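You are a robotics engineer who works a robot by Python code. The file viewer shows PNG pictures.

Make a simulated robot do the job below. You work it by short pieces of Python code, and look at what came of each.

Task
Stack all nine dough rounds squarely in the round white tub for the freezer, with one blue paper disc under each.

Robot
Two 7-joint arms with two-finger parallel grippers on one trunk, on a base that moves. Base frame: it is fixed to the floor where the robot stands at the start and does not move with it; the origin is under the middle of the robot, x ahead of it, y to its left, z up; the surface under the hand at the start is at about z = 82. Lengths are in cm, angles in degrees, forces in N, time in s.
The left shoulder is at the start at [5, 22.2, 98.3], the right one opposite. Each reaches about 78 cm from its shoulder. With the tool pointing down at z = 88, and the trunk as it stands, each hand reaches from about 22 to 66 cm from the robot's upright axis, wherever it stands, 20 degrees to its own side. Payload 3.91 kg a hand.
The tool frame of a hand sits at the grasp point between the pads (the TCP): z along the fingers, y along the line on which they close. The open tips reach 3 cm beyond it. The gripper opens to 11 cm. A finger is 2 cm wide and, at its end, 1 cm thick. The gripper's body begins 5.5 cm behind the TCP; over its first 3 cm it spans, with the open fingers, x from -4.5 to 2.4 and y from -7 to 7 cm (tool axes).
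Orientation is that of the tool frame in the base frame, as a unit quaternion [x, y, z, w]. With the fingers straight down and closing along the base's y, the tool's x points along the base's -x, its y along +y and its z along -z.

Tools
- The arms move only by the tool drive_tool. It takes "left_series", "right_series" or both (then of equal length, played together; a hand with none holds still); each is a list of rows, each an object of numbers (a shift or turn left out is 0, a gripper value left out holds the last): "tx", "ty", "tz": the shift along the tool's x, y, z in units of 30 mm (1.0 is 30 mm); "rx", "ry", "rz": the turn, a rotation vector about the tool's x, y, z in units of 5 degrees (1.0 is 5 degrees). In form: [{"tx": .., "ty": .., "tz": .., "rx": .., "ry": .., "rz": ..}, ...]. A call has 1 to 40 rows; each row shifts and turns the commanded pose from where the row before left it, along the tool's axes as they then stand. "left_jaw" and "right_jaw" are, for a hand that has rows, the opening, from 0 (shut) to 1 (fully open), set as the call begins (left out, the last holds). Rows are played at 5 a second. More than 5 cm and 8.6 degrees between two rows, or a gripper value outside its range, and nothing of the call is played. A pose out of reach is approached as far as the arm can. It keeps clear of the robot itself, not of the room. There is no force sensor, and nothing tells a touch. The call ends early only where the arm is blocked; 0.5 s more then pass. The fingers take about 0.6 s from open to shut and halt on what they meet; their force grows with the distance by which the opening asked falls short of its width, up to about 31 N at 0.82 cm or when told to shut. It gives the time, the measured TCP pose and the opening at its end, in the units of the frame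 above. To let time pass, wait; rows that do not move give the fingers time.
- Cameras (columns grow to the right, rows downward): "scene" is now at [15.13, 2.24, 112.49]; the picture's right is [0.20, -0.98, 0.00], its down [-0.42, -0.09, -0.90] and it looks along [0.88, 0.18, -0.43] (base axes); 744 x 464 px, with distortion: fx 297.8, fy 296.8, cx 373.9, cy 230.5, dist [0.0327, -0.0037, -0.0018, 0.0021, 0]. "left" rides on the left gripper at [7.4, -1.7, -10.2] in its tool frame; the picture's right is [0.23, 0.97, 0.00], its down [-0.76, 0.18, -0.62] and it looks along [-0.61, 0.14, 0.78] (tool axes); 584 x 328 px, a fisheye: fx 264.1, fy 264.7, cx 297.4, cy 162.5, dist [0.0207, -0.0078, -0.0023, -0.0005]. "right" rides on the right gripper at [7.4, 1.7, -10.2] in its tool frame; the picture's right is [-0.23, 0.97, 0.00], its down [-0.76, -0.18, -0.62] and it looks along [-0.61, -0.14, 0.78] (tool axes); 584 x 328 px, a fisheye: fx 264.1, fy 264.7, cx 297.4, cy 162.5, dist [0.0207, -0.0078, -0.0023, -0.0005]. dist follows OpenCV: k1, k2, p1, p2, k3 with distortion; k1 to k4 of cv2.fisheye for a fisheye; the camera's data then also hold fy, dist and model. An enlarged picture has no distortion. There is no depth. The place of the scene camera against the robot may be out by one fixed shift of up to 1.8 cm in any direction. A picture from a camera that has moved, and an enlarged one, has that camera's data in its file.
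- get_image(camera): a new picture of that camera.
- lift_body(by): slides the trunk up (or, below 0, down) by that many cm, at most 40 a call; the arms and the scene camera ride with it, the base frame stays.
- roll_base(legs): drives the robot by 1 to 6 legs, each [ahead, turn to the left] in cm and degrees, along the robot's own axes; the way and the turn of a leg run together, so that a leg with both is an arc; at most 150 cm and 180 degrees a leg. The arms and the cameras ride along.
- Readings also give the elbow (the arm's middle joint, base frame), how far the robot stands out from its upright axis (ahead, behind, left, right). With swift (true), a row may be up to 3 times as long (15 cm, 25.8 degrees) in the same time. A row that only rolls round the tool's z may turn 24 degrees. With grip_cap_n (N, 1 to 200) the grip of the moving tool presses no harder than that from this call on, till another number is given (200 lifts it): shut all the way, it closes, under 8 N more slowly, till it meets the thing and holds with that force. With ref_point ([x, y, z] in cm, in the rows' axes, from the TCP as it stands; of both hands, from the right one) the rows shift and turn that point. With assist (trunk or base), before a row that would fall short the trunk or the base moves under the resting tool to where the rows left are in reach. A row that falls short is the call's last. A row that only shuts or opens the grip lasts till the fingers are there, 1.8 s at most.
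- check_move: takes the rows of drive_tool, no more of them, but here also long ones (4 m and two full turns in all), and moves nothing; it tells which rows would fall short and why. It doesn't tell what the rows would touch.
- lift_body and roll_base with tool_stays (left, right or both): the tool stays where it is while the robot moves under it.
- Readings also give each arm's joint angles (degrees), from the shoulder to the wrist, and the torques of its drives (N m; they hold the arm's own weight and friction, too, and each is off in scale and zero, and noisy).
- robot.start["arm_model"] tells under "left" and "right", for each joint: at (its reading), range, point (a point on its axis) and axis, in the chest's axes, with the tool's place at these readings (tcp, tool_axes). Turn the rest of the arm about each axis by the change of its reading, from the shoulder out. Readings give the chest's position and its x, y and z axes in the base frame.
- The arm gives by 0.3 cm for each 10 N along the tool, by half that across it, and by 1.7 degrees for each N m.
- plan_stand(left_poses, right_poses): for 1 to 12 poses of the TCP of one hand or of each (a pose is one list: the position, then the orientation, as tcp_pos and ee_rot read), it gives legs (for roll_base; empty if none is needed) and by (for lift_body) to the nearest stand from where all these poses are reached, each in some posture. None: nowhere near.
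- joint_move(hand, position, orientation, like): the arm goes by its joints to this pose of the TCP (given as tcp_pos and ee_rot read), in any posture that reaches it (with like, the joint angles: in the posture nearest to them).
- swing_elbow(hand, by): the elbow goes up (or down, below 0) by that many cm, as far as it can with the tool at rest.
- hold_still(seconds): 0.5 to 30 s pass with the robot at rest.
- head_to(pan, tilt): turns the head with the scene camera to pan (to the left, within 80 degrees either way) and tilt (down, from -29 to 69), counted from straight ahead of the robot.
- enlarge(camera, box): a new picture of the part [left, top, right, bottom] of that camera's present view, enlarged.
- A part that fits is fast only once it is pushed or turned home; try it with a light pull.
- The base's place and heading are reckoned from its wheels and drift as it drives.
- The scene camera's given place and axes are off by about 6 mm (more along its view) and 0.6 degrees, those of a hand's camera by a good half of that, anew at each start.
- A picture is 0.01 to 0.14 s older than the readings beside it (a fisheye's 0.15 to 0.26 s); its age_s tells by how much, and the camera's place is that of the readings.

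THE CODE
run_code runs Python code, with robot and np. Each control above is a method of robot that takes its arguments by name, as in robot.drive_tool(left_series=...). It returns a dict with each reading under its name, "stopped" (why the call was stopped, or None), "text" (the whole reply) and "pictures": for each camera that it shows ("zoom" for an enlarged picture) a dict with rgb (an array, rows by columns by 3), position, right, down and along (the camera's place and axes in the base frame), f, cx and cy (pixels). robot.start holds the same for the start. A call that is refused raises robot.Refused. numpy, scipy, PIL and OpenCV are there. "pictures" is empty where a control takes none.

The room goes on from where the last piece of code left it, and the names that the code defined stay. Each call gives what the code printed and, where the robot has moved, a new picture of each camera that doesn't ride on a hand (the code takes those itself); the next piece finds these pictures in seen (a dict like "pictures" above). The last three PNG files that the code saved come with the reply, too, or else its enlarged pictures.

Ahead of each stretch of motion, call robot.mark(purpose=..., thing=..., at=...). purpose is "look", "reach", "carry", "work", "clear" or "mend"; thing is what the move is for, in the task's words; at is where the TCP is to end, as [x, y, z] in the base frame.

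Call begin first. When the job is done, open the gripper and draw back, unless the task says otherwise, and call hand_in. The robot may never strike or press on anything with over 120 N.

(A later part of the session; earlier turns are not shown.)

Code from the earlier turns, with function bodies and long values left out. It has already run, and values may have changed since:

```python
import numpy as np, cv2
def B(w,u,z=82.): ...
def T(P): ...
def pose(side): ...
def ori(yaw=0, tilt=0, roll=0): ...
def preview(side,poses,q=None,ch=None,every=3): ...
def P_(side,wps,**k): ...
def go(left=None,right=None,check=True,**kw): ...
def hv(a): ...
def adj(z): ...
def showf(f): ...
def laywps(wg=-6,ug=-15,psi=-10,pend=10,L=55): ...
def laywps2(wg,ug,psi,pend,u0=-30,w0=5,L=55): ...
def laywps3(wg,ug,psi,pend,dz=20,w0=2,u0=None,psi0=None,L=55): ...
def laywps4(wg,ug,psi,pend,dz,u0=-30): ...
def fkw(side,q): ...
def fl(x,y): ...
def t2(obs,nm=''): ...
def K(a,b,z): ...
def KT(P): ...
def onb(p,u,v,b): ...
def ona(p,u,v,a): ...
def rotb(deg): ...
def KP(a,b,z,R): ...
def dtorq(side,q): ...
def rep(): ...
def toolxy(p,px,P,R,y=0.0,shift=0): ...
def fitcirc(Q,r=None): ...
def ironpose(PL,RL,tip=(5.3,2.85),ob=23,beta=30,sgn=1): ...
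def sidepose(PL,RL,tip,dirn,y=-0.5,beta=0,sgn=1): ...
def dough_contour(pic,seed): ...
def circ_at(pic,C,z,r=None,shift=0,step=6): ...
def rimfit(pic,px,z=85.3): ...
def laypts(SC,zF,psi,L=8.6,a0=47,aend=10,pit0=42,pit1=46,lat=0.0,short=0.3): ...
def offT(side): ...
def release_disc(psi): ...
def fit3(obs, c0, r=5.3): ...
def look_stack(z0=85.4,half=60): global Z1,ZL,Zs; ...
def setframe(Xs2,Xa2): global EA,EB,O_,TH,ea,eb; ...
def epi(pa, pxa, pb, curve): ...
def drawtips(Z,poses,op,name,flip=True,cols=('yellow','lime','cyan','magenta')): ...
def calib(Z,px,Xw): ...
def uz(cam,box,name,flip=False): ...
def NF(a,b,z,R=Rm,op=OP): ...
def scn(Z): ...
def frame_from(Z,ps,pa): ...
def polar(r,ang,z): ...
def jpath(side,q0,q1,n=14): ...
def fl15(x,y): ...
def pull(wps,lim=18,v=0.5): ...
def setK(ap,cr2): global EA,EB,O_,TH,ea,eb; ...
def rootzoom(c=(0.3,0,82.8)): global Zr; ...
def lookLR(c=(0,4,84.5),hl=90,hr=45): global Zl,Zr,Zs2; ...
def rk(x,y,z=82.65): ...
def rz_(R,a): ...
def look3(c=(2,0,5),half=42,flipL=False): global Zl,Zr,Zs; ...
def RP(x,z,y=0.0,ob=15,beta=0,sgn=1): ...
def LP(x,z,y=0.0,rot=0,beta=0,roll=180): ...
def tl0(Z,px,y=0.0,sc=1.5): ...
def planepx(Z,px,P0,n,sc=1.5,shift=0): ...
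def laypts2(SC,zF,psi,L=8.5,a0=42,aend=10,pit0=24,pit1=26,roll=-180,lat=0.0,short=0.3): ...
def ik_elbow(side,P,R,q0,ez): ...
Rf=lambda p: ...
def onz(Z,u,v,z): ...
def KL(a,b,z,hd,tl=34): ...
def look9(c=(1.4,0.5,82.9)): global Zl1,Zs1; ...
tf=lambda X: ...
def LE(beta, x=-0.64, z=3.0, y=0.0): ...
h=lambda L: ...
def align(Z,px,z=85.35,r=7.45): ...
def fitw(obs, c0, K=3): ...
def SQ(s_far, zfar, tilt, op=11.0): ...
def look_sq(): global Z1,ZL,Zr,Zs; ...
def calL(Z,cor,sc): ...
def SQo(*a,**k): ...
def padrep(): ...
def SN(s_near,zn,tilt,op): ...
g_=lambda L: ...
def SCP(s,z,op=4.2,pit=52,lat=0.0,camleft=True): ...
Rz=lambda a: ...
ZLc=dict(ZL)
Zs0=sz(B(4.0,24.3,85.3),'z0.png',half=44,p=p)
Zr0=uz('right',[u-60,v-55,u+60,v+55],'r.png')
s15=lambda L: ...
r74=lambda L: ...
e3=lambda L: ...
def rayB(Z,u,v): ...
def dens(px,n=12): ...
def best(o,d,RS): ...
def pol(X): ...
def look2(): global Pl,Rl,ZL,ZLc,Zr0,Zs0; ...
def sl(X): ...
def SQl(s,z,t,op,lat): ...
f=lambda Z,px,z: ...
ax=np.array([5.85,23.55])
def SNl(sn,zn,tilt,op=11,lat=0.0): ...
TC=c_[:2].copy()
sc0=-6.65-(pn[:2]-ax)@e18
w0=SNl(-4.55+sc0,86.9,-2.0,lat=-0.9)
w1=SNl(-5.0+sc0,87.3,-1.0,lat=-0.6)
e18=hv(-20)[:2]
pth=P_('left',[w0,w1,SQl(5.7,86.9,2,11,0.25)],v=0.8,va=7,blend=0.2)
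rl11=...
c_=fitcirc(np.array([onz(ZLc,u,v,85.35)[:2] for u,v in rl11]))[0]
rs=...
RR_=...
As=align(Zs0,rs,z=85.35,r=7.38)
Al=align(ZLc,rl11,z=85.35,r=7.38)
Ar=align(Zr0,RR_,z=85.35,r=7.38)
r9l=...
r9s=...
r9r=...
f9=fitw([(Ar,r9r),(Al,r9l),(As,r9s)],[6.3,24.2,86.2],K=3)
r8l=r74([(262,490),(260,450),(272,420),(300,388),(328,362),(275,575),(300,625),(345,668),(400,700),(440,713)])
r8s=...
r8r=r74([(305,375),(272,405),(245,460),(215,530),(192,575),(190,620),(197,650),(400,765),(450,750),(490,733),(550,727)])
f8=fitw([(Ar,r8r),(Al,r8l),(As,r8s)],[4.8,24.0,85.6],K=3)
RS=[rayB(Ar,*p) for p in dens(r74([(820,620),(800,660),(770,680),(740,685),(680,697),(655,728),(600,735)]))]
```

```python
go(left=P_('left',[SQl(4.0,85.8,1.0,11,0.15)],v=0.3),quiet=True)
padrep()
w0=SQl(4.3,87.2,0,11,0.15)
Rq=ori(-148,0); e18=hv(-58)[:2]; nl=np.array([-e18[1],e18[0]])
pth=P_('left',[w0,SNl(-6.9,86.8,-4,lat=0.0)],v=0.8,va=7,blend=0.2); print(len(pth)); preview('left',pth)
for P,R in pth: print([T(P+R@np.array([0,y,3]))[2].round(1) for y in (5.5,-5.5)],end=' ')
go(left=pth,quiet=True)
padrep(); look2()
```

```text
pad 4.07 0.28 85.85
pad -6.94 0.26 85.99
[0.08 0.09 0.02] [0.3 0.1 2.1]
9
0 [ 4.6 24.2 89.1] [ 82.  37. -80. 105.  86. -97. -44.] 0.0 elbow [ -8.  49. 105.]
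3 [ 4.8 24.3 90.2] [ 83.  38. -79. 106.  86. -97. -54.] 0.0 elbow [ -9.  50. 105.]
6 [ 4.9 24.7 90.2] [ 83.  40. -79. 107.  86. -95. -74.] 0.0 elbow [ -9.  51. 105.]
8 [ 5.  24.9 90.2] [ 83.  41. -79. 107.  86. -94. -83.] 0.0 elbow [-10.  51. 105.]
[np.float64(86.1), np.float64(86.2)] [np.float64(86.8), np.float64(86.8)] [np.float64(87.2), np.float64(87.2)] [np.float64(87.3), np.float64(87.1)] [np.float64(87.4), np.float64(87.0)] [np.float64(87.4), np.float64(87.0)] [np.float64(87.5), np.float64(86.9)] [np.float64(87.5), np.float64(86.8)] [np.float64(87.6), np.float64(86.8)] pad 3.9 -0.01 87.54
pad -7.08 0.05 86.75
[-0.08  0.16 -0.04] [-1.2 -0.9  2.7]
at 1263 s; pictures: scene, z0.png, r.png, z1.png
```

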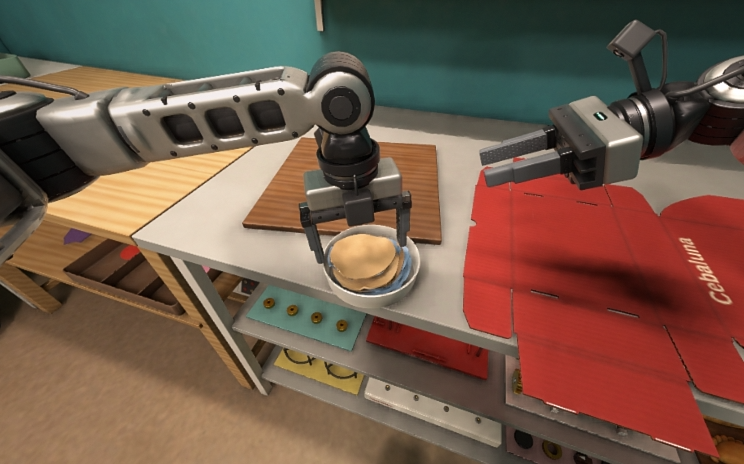

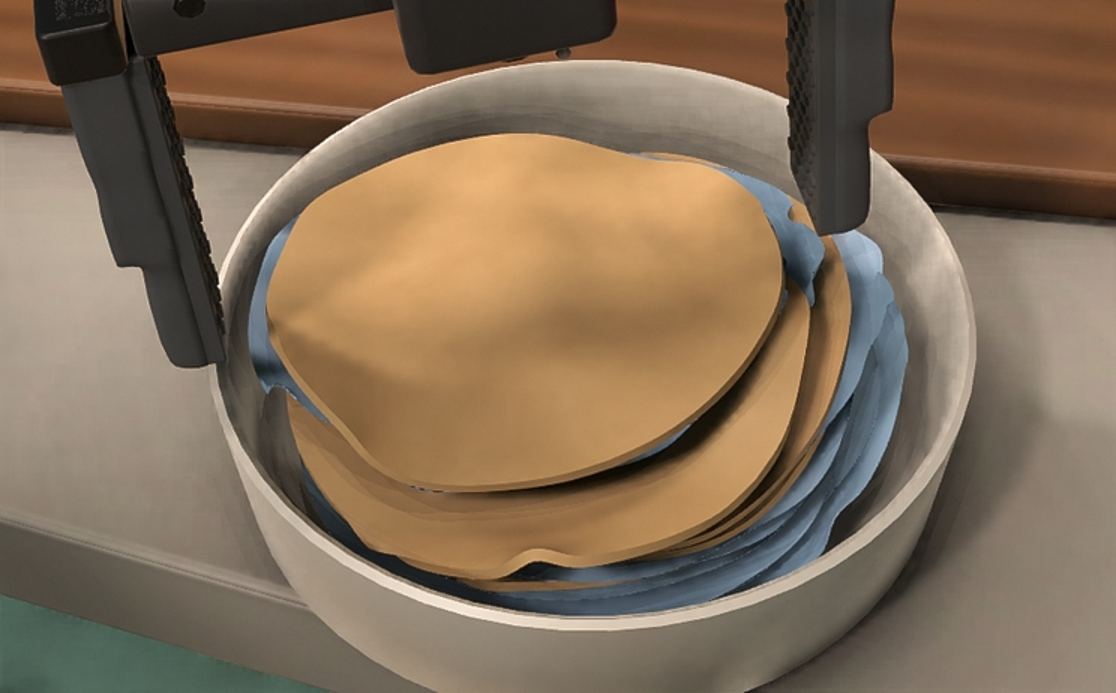

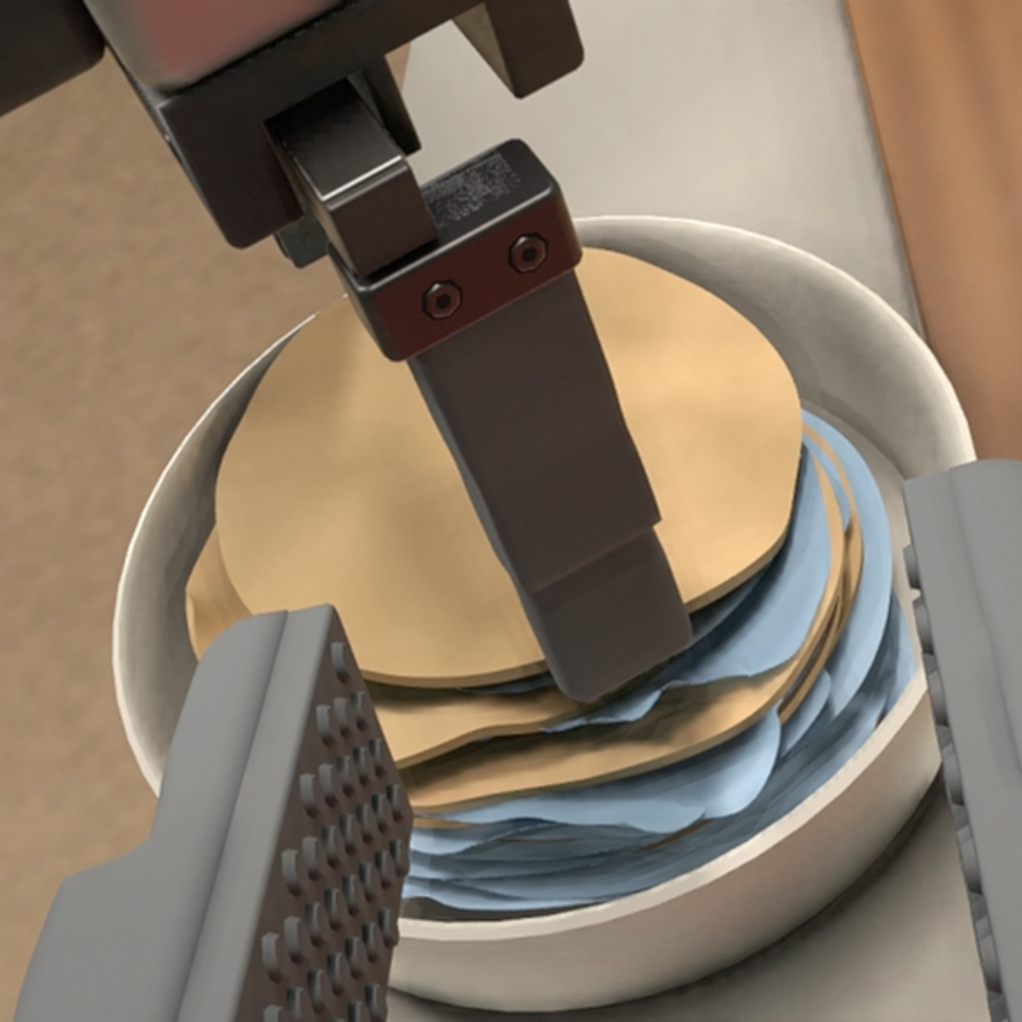

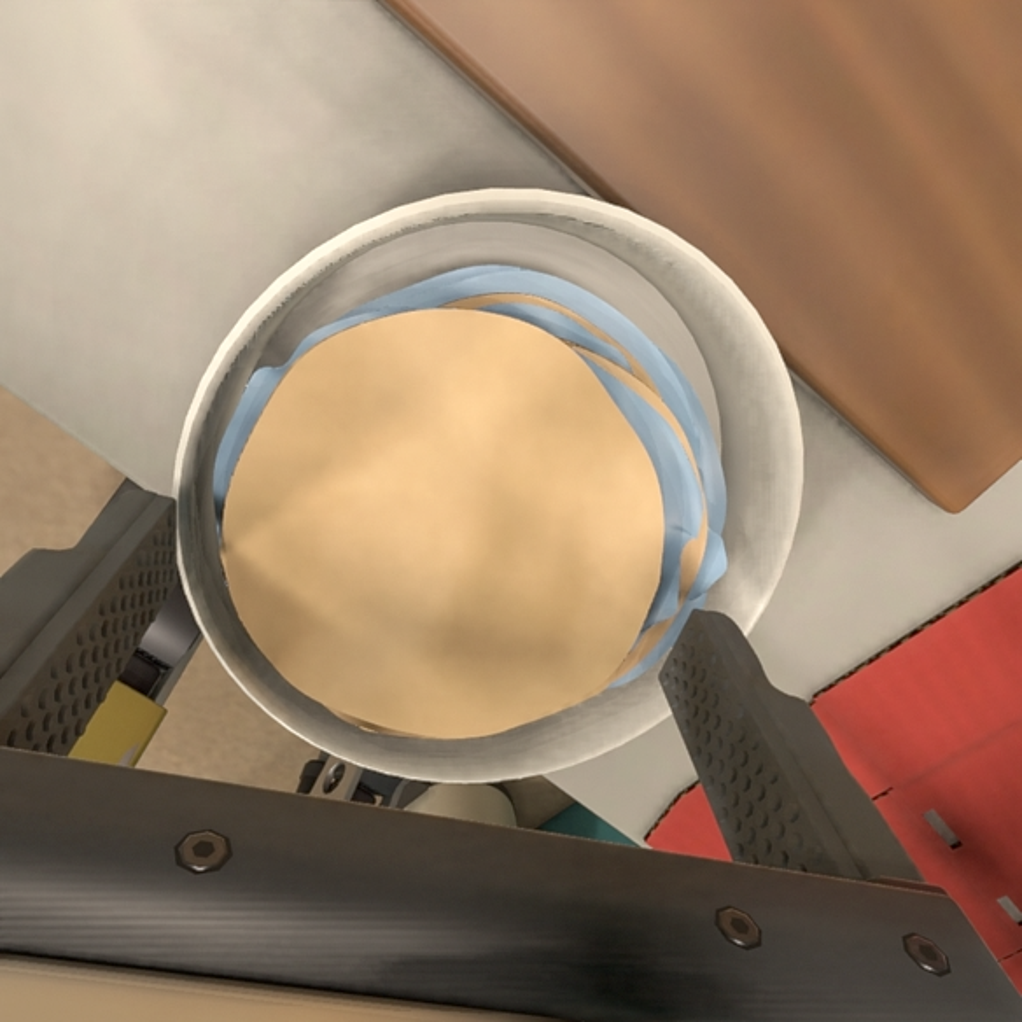

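```python
rl12=r74([(174,490),(183,420),(220,340),(290,268),(380,215),(510,187),(600,200),(690,245),(765,325),(798,405),(802,470),(785,560),(750,635),(665,722),(570,770),(470,783),(370,768),(290,733),(225,672),(190,605)])
rs=s15([(222,268),(264,199),(330,138),(420,92),(580,59),(690,69),(780,95),(914,197),(959,270),(975,347),(959,432),(901,518),(812,580),(714,615),(584,631),(474,618),(374,580),(284,517),(226,433)])
RR_=r74([(113,640),(120,715),(150,785),(124,575),(165,475),(240,378),(600,216),(720,225),(840,272),(920,340),(965,430),(920,700),(860,775),(770,845),(660,903),(540,936),(430,941)])
As=align(Zs0,rs,z=85.35,r=7.38); Al=align(ZLc,rl12,z=85.35,r=7.38); Ar=align(Zr0,RR_,z=85.35,r=7.38)
d9s=s15([(297,217),(275,238),(258,275),(249,315),(251,355),(263,388),(285,389)])
RS=[rayB(As,*p) for p in dens(d9s)]
for p_ in r74([(265,368),(250,378),(232,420),(217,460),(214,500),(220,540)]): dist,X=best(*rayB(Al,*p_),RS); print('disc9',round(dist,2),[float(x) for x in pol(X)])
r9l=r74([(222,540),(228,485),(252,425),(290,365),(345,330),(410,313),(460,308),(530,325),(590,365),(635,425),(660,490),(663,570),(645,635),(615,680),(560,712),(490,733),(430,738),(370,725),(310,698),(265,650),(235,595)])
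r9s=s15([(266,315),(272,270),(295,222),(340,183),(410,155),(470,137),(520,133),(580,142),(640,155),(700,165),(750,192),(775,235),(783,280),(765,335),(720,392),(660,440),(580,474),(500,486),(430,485),(385,472),(345,432),(300,385)])
r9r=r74([(215,505),(220,560),(245,612),(230,435),(270,365),(315,317),(590,248),(660,268),(730,308),(785,365),(803,420),(798,490),(780,545),(740,580),(700,605),(540,665),(450,680),(365,672)])
f9=fitw([(Ar,r9r),(Al,r9l),(As,r9s)],[5.3,24.7,86.2],K=3); print('r9',f9[0][:4],f9[0][:2]-TC,f9[2])
print([[float(x) for x in pol(X)] for X in f9[1]])
```

```text
[ 0.86 -0.45 -0.2 ] 0.05
[0.04 0.1  0.01] 0.05
[ 0.27 -0.2  -0.08] 0.03
disc9 0.0 [90.0, 6.54, 85.45]
disc9 0.01 [93.0, 6.65, 85.33]
disc9 0.01 [101.0, 6.56, 85.52]
disc9 0.0 [112.0, 6.63, 84.7]
disc9 0.0 [112.0, 6.35, 86.52]
disc9 0.0 [126.0, 6.34, 85.28]
r9 [ 5.44 24.84 86.13  4.96] [-0.4   1.24] 0.08
[[15.0, 4.71, 85.4], [43.0, 5.42, 85.3], [70.0, 5.87, 85.6], [94.0, 6.22, 86.0], [117.0, 6.2, 86.3], [141.0, 5.94, 86.3], [167.0, 5.48, 86.2], [195.0, 4.92, 86.3], [227.0, 4.2, 86.7], [263.0, 3.72, 86.9], [304.0, 3.63, 86.7], [343.0, 4.04, 86.0]]
at 1263 s; pictures: none, as the robot has not moved
```

```python
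go(left=P_('left',[SNl(-6.8,85.62,-7.5,lat=0.0)],v=0.5,va=3),quiet=True)
padrep()
Pl,Rl=pose('left'); pn=T(Pl+Rl@np.array([0,-5.5,3.0])); zc=85.62+(85.66-pn[2]); sc0=-6.8-(pn[:2]-ax)@e18; print(zc,sc0)
go(left=P_('left',[SNl(-5.7+sc0,zc,-7.5,lat=0.15)],v=0.3),quiet=True)
padrep(); look2()
```

```text
pad 4.02 0.08 87.04
pad -6.89 0.1 85.59
[ 0.02  0.12 -0.02] [-1.8  0.4  3.9]
85.68583927976725 0.08870014322250874
pad 5.21 0.39 87.16
pad -5.71 0.39 85.75
[0.15 0.2  0.05] [-1.5  0.5  3.1]
at 1265 s; pictures: scene, z0.png, r.png, z1.png
```

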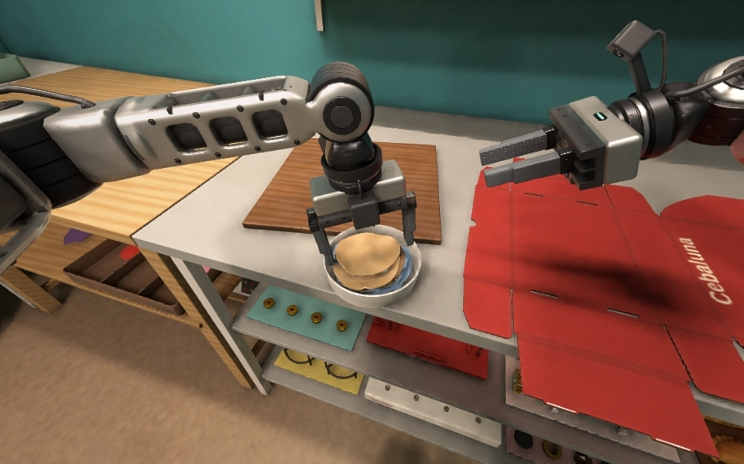

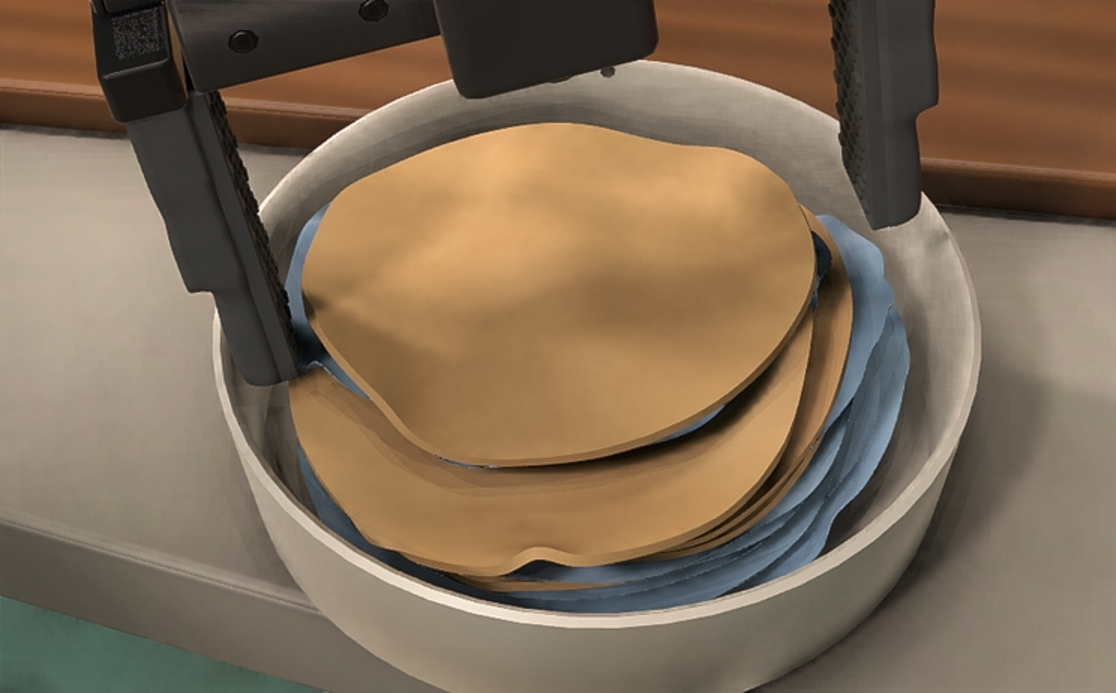

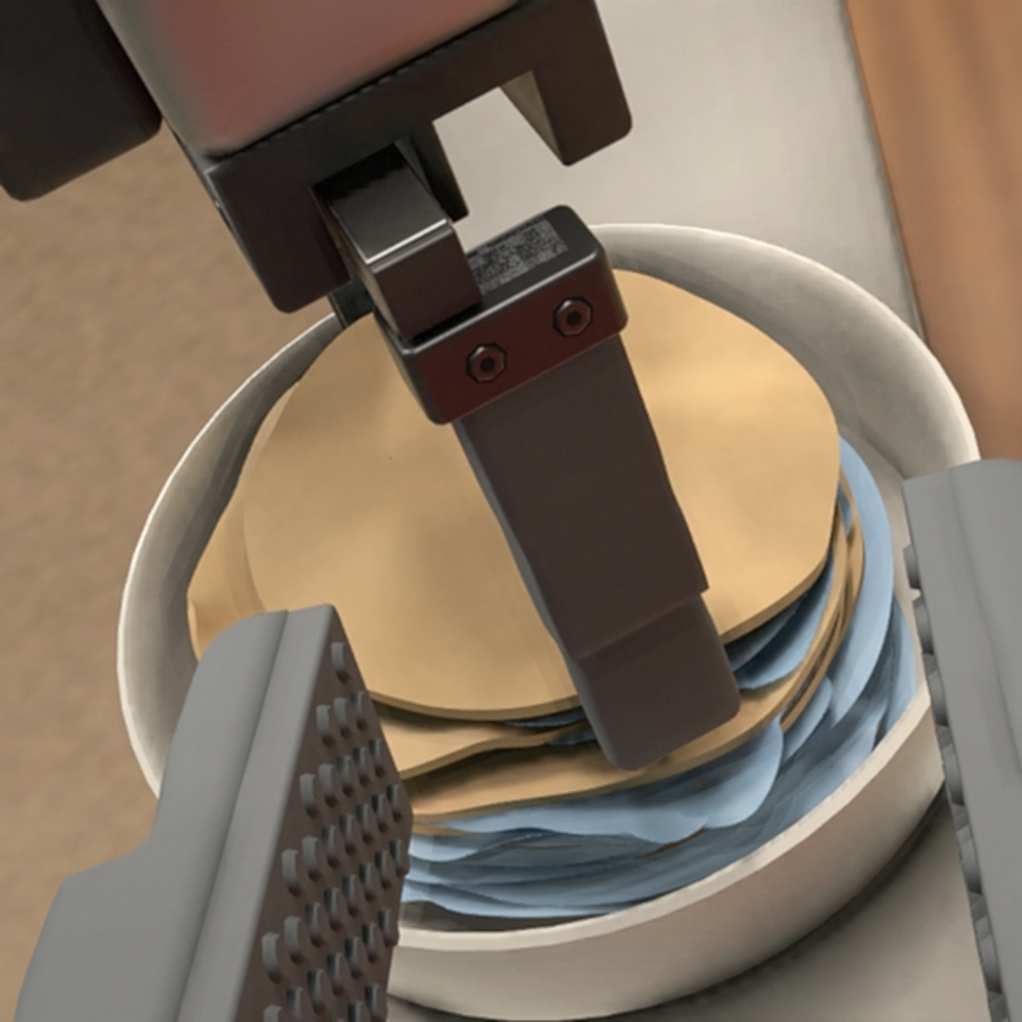

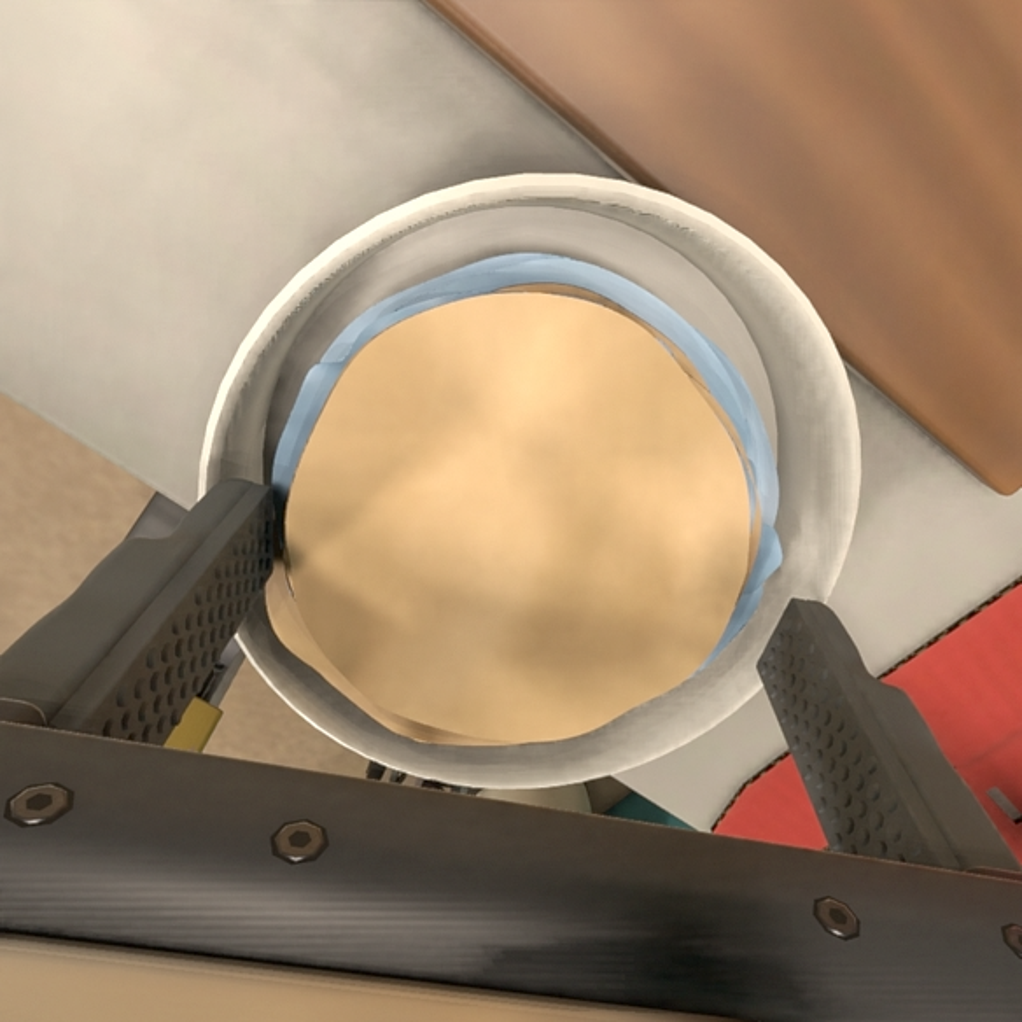

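```python
print([j['range'] for j in robot.start['arm_model']['left']['joints']] if 'joints' in robot.start['arm_model']['left'] else robot.start['arm_model']['left'])
w0=SNl(-6.1+sc0,86.9,-3,lat=0.15)
ax=np.array([5.96,23.46]); cc=np.r_[ax,7.35]; TC=ax.copy()
Rq=ori(-110,0); e18=hv(-20)[:2]; nl=np.array([-e18[1],e18[0]])
pth=P_('left',[w0,SQl(5.55,87.0,0.5,11,0.3),SQl(5.5,85.68,1.0,11,0.3)],v=0.8,va=7,blend=0.2); print(len(pth))
go(left=pth,quiet=True)
padrep()
go(left=P_('left',[SQl(4.6,85.7,1.0,11,0.25),SQl(3.85,85.8,1.0,11,0.15)],v=0.35,va=2,blend=0.1),quiet=True)
padrep(); look2()
```

```text
{'at': [-13.85, 140.87, 46.24, 100.07, 142.9, -98.07, 42.04], 'range': [[-66.0, 170.0], [-23.0, 147.0], [-147.0, 147.0], [2.0, 144.0], [-164.0, 164.0], [-115.0, 115.0], [-172.0, 172.0]], 'point': [[5.0, 15.78, 0.0], [5.0, 22.22, 0.0], [6.66, 27.86, 6.72], [12.09, 39.89, 22.97], [19.51, 34.83, 25.85], [33.93, 21.87, 28.61], [33.93, 21.87, 23.11]], 'axis': [[0.0, -1.0, 0.0], [0.9709, 0.0, -0.2393], [-0.1856, -0.6311, -0.7531], [0.5968, 0.5365, -0.5967], [-0.7361, 0.662, -0.1411], [-0.6686, -0.7436, -0.0006], [-0.0009, 0.0, 1.0]], 'slides': [False, False, False, False, False, False, False], 'tcp': [33.94, 21.87, 9.61], 'tool_axes': [[-1.0, -0.0014, -0.0009], [-0.0014, 1.0, 0.0], [0.0009, 0.0, -1.0]]}
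10
pad 5.39 0.49 85.6
pad -5.62 0.48 85.7
[-0.06  0.22 -0.13] [0.2 0.5 1.9]
pad 3.93 0.42 85.8
pad -7.08 0.43 85.9
[ 0.14  0.25 -0.05] [-0.2 -0.3  1. ]
at 1269 s; pictures: scene, z0.png, r.png, z1.png
```

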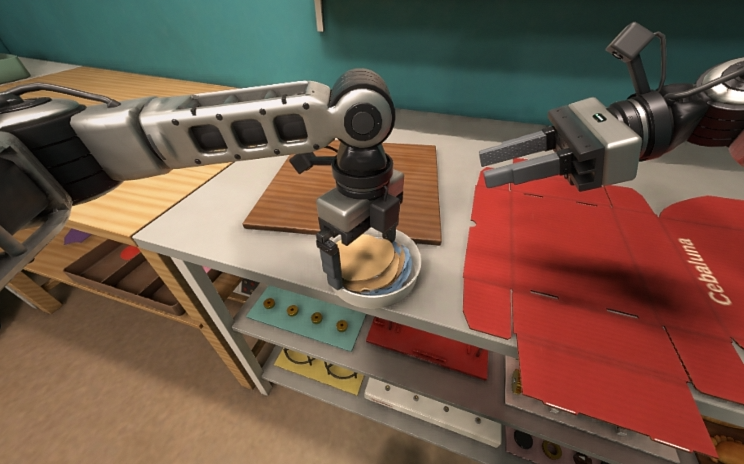

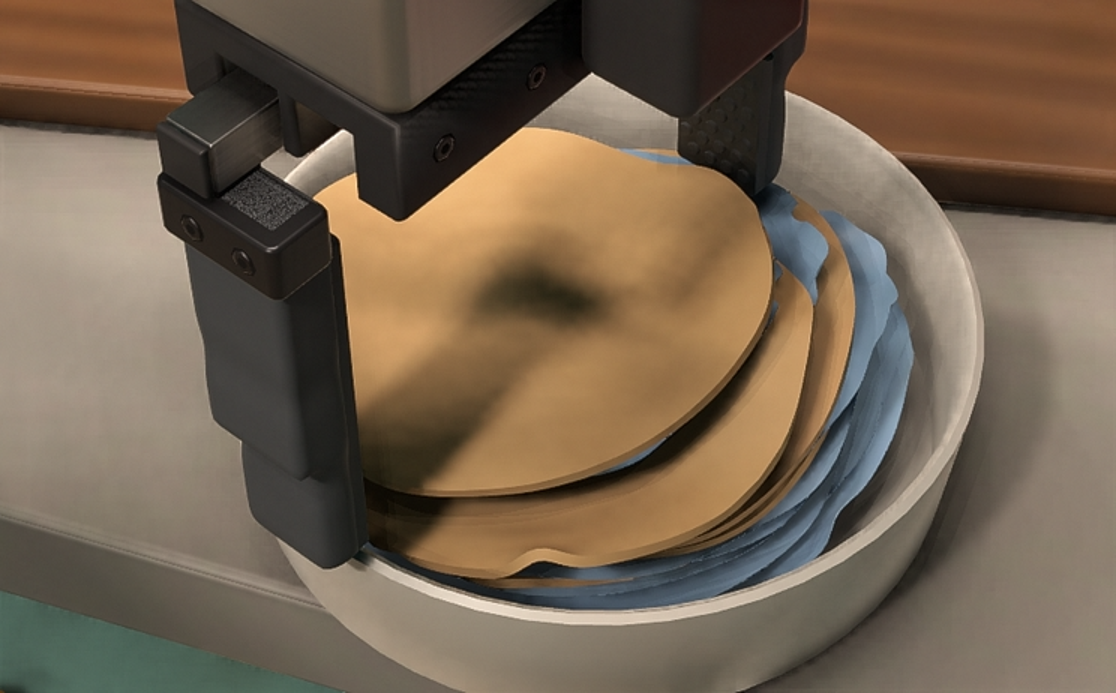

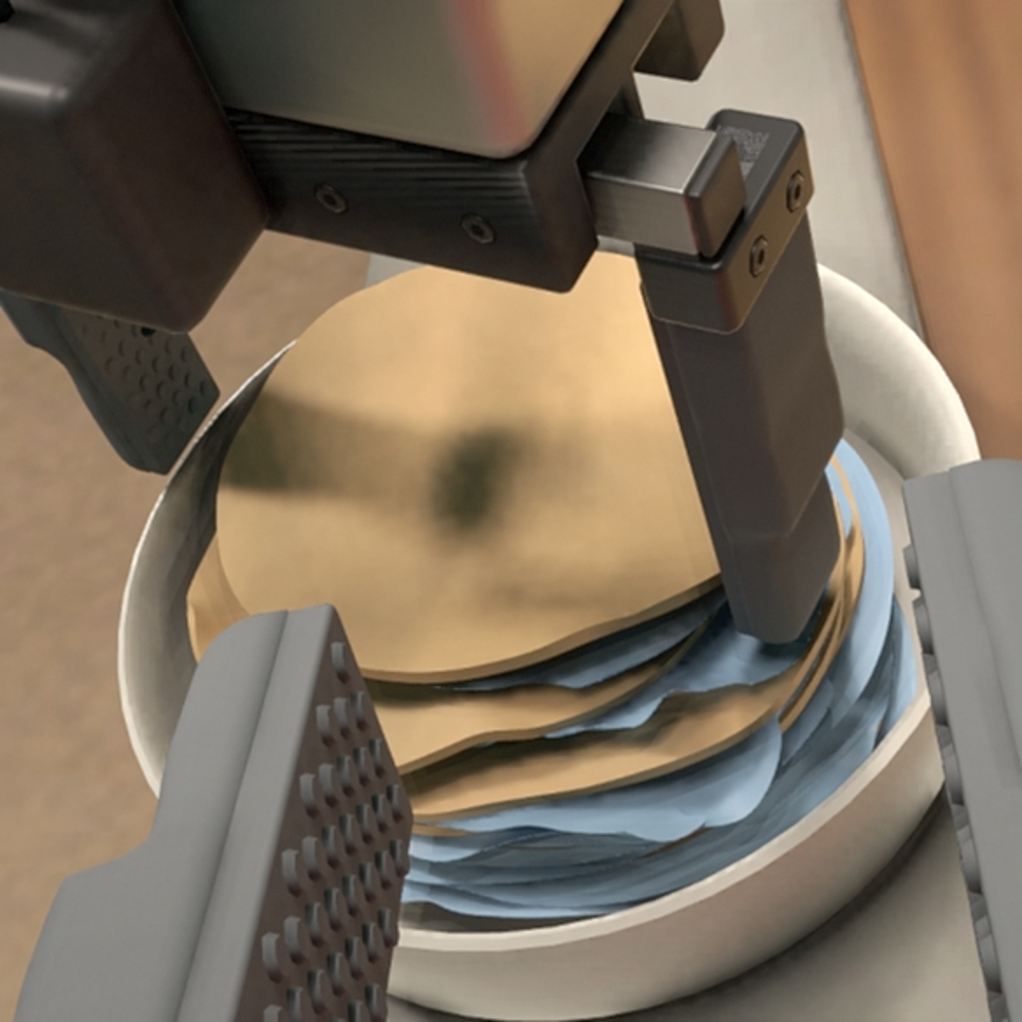

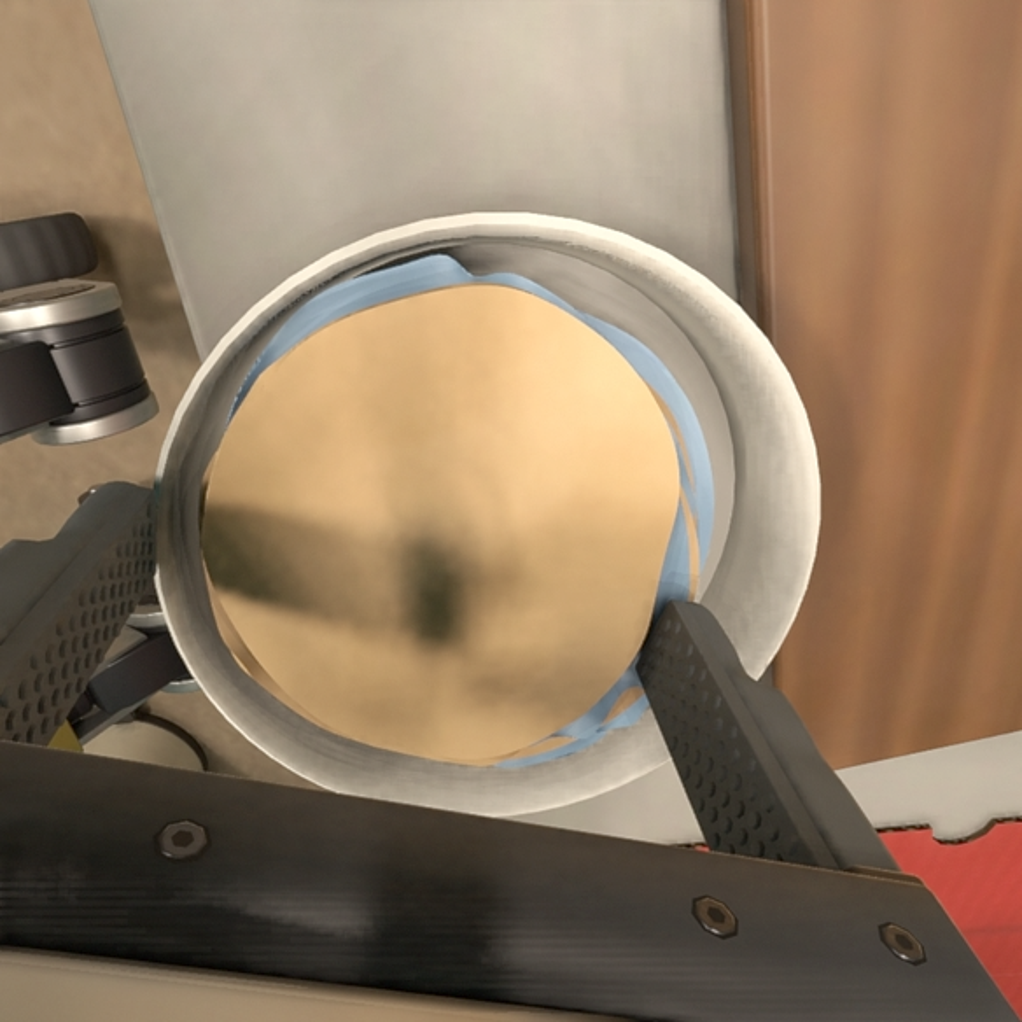

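```python
r8r_keep=r74([(400,765),(440,752),(480,736),(520,730),(560,722),(600,703),(640,685),(680,650),(715,612),(203,560),(189,600),(192,640)]); Zr_keep=dict(Zr0)
w0=SQl(4.15,87.3,0,11,0.15)
Rq=ori(-190,0); e18=hv(-100)[:2]; nl=np.array([-e18[1],e18[0]]); print(nl)
Rm=ori(-150,0)
wm=(B(*(ax+np.array([-0.7,1.3])),90.45),Rm)
pth=P_('left',[w0,wm,SNl(-6.95,86.5,-6,lat=-0.7)],v=0.9,va=8,blend=0.2); print(len(pth)); preview('left',pth)
print([[float(T(P+R@np.array([0,y,3]))[2].round(1)) for y in (5.5,-5.5)] for P,R in pth])
go(left=pth,quiet=True)
padrep(); look2()
```

```text
[ 0.98 -0.17]
14
0 [ 4.6 24.1 89.2] [ 83.  37. -81. 105.  87. -97. -43.] 0.0 elbow [ -8.  50. 105.]
3 [ 4.9 24.3 90.3] [ 84.  38. -80. 105.  87. -97. -55.] 0.0 elbow [ -8.  50. 106.]
6 [ 5.2 24.7 90.4] [ 85.  38. -80. 105.  88. -97. -78.] 0.0 elbow [ -8.  50. 106.]
9 [ 5.4 25.  90.3] [  84.   40.  -80.  105.   88.  -95. -102.] 0.0 elbow [ -9.  51. 106.]
12 [ 5.6 25.3 90.1] [  83.   41.  -79.  104.   90.  -93. -126.] 0.0 elbow [-10.  51. 105.]
13 [ 5.6 25.3 90.1] [  83.   42.  -78.  104.   90.  -93. -129.] 0.0 elbow [-10.  51. 105.]
[[86.1, 86.2], [86.9, 86.9], [87.3, 87.3], [87.3, 87.3], [87.4, 87.4], [87.4, 87.4], [87.4, 87.4], [87.5, 87.4], [87.5, 87.2], [87.5, 87.1], [87.6, 86.9], [87.6, 86.7], [87.6, 86.6], [87.6, 86.5]]
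pad 3.75 -0.59 87.54
pad -7.2 -0.62 86.41
[ 0.12  0.22 -0.1 ] [ 0.2 -1.1  1.2]
at 1273 s; pictures: scene, z0.png, r.png, z1.png
```

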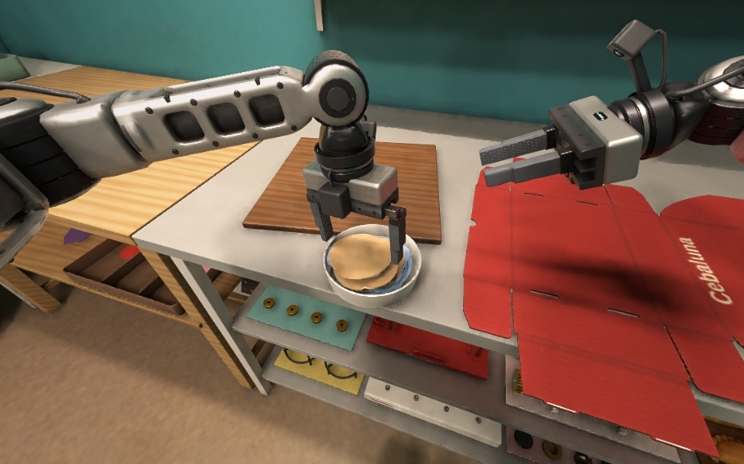

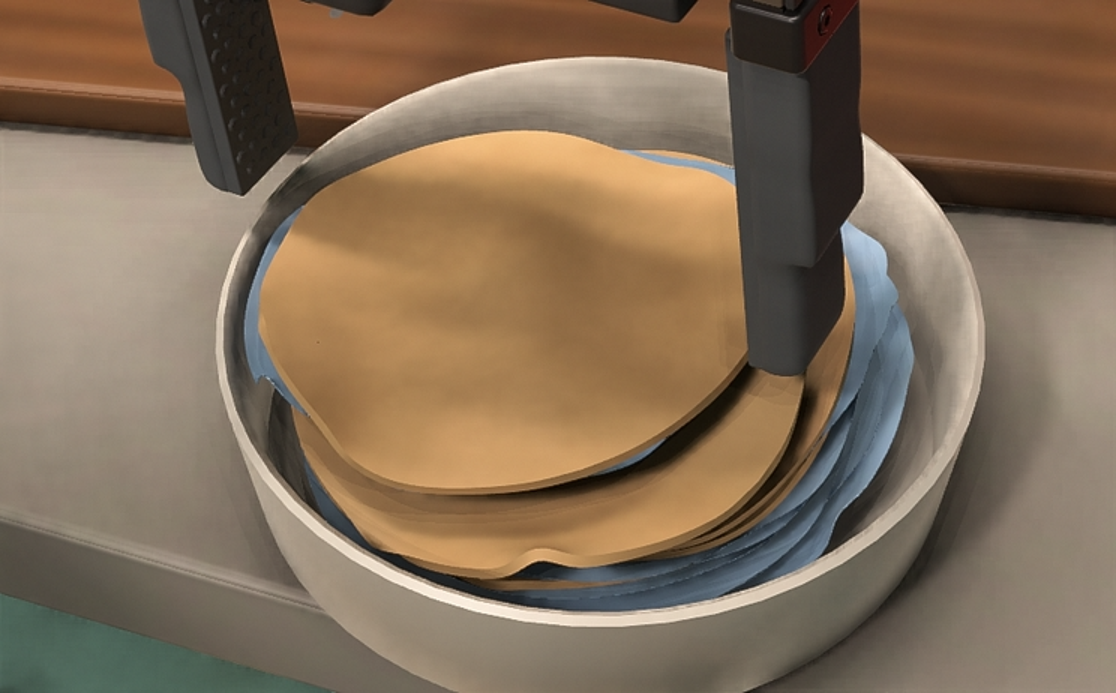

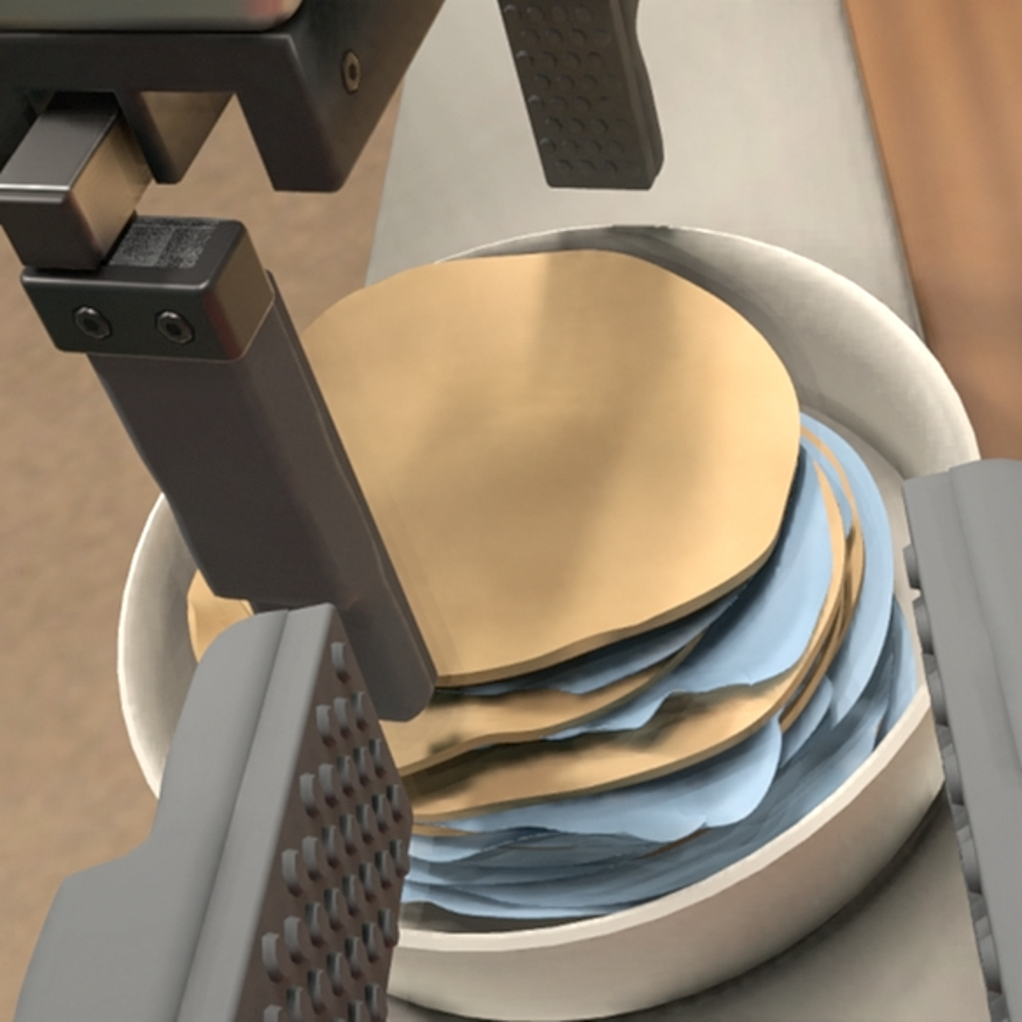

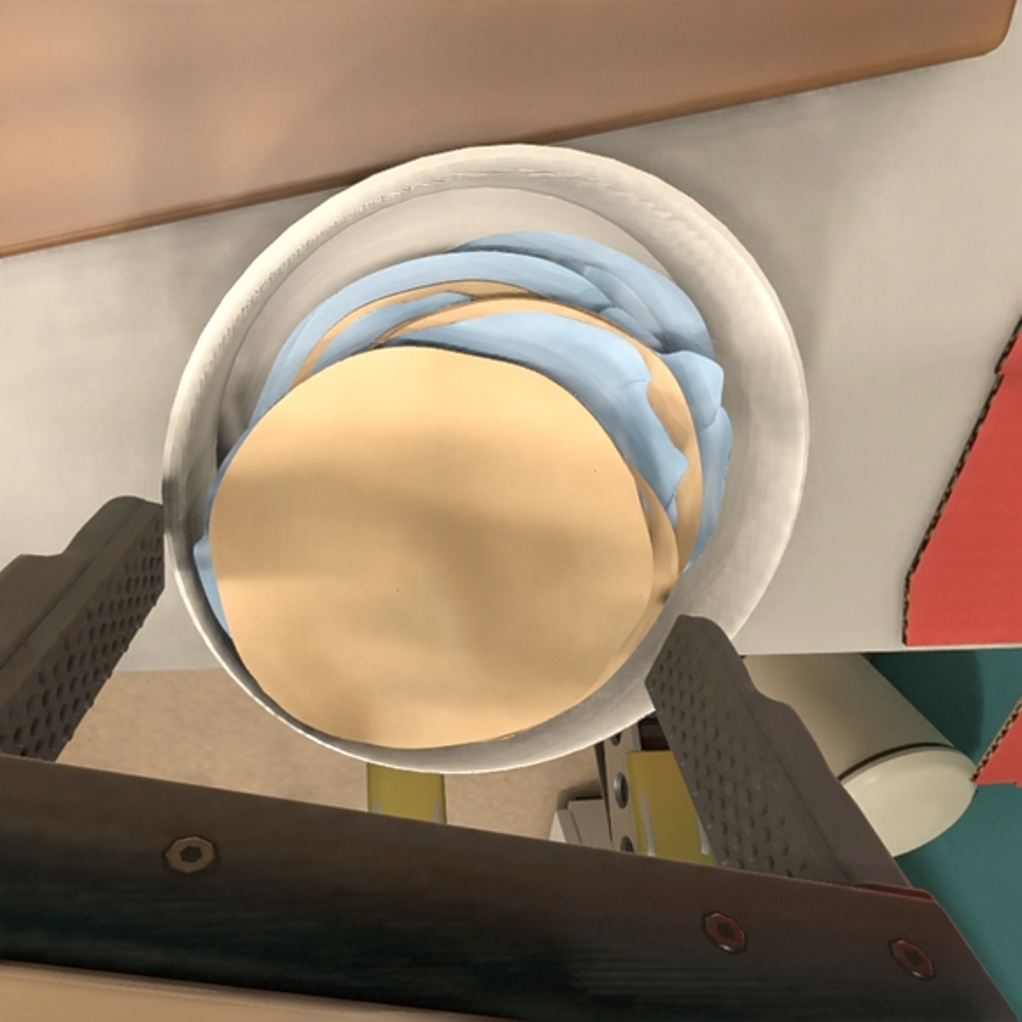

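```python
rl13=r74([(162,490),(172,410),(210,320),(270,245),(350,185),(440,152),(520,143),(610,158),(700,208),(770,290),(806,390),(807,460),(785,550),(735,635),(650,715),(560,758),(460,774),(370,761),(290,727),(225,670),(178,590)])
print(fitcirc(np.array([onz(ZLc,u,v,85.35)[:2] for u,v in rl13]))[0])
rs=s15([(216,345),(231,262),(272,195),(338,135),(428,89),(590,56),(700,66),(865,135),(922,195),(968,268),(985,345),(969,430),(910,516),(820,577),(722,612),(592,628),(482,615),(382,577),(292,514),(234,430)])
RR_=r74([(118,650),(125,720),(155,790),(130,575),(160,500),(450,256),(600,225),(720,232),(840,277),(922,345),(970,432),(922,708),(862,783),(772,853),(662,911),(542,945),(430,950)])
As=align(Zs0,rs,z=85.35,r=7.38); Al=align(ZLc,rl13,z=85.35,r=7.38); Ar=align(Zr0,RR_,z=85.35,r=7.38)
r9l=r74([(208,530),(220,475),(260,420),(315,372),(380,347),(450,350),(520,365),(580,405),(625,465),(648,530),(652,590),(625,650),(580,697),(510,733),(420,747),(340,735),(280,705),(235,645)])
r9s=s15([(259,315),(268,262),(295,215),(340,180),(410,150),(470,134),(520,130),(580,138),(640,155),(700,168),(745,355),(715,392),(660,438),(580,474),(500,488),(430,487),(385,478),(340,445),(290,385)])
r9r=r74([(310,325),(360,290),(440,263),(520,253),(590,249),(660,268),(730,308),(783,365),(801,420),(795,490),(775,545),(735,580),(690,603),(610,632),(540,660),(450,677)])
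f9=fitw([(Ar,r9r),(Al,r9l),(As,r9s)],[5.3,24.7,86.2],K=3); print('r9',f9[0][:4],f9[0][:2]-TC,f9[2])
print([[float(x) for x in pol(X)] for X in f9[1]])
r8l=r74([(640,478),(662,505),(676,545),(674,585),(650,630),(620,665),(540,725),(490,742)])
r8s=s15([(293,410),(298,440),(318,480),(345,520),(368,543),(400,553),(440,565),(490,570),(520,560),(545,548),(580,556),(640,547),(700,520),(750,482),(785,435),(802,385)])
r8r=r74([(400,767),(440,752),(480,736),(520,730),(560,722),(600,703),(640,685),(680,650),(715,612),(197,572),(189,600),(192,640)])
f8=fitw([(Ar,r8r),(Al,r8l),(As,r8s)],[4.7,24.0,85.6],K=3); print('r8',f8[0][:4],f8[0][:2]-TC,f8[2])
print([[float(x) for x in pol(X)] for X in f8[1]])
r7l=r74([(385,338),(440,312),(510,298),(580,310),(640,345),(680,390),(700,450),(700,510),(688,560)])
r7r=r74([(410,812),(500,800),(600,785),(690,758),(760,715),(805,660),(838,590),(845,540),(835,490),(815,458)])
f7=fitw([(Ar,r7r),(Al,r7l)],[6.0,23.5,85.0],K=3); print('r7',f7[0][:4],f7[0][:2]-TC,f7[2]); print([[float(x) for x in pol(X)] for X in f7[1]])
print('disc9',[[float(x) for x in pol(onz(Al,*p_,85.4))] for p_ in r74([(205,505),(207,535),(193,550),(205,590),(228,635)])])
```

```text
[ 5.95 23.41  7.36]
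[ 0.92 -0.43 -0.23] 0.05
[0.03 0.06 0.04] 0.03
[ 0.32 -0.27  0.05] 0.04
r9 [ 5.36 24.95 86.1   4.94] [-0.6   1.49] 0.06
[[20.0, 4.61, 85.5], [47.0, 5.51, 85.4], [72.0, 6.03, 85.6], [95.0, 6.46, 85.9], [118.0, 6.5, 86.2], [141.0, 6.26, 86.2], [165.0, 5.77, 86.1], [191.0, 5.05, 86.2], [222.0, 4.12, 86.7], [261.0, 3.51, 86.9], [304.0, 3.32, 86.5], [345.0, 3.76, 85.9]]
r8 [ 4.67 24.02 86.    4.94] [-1.29  0.56] 0.07
[[8.0, 3.68, 85.5], [46.0, 4.23, 87.2], [77.0, 4.97, 88.7], [103.0, 5.58, 87.6], [128.0, 6.13, 85.2], [151.0, 6.34, 84.3], [175.0, 6.28, 85.0], [198.0, 5.86, 85.4], [224.0, 5.25, 85.5], [254.0, 4.54, 85.9], [287.0, 3.93, 86.1], [327.0, 3.62, 85.5]]
r7 [ 5.98 23.4  84.63  4.97] [ 0.02 -0.06] 0.04
[[359.0, 5.14, 85.1], [29.0, 4.98, 84.6], [59.0, 4.81, 83.8], [90.0, 4.74, 83.9], [120.0, 4.9, 85.1], [150.0, 5.05, 85.3], [181.0, 5.06, 84.0], [211.0, 4.97, 83.4], [241.0, 4.87, 84.4], [270.0, 4.86, 85.4], [300.0, 5.05, 85.4], [330.0, 5.13, 85.1]]
disc9 [[81.0, 6.47, 85.4], [87.0, 6.46, 85.4], [90.0, 6.81, 85.4], [99.0, 6.77, 85.4], [110.0, 6.73, 85.4]]
at 1273 s; pictures: none, as the robot has not moved
```

```python
go(left=P_('left',[SNl(-6.75,85.75,-4,lat=-0.9)],v=0.5,va=3),quiet=True)
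padrep()
Pl,Rl=pose('left'); pn=T(Pl+Rl@np.array([0,-5.5,3.0])); zc=85.75+(85.62-pn[2]); sc0=-6.75-(pn[:2]-ax)@e18; print(zc,sc0)
go(left=P_('left',[SNl(-6.6+sc0,zc,-4,lat=-0.9),SNl(-5.55+sc0,zc,-4,lat=-0.85)],v=0.3,blend=0.05),quiet=True)
padrep(); look2()
```

```text
pad 4.13 -1.0 86.48
pad -6.85 -1.0 85.69
[-0.08  0.12 -0.05] [-1.  -0.3  1.5]
85.67813490499803 0.09535689480284759
pad 5.41 -0.92 86.43
pad -5.58 -0.92 85.64
[-0.05  0.13 -0.02] [-0.7  0.5  2.2]
at 1275 s; pictures: scene, z0.png, r.png, z1.png
```

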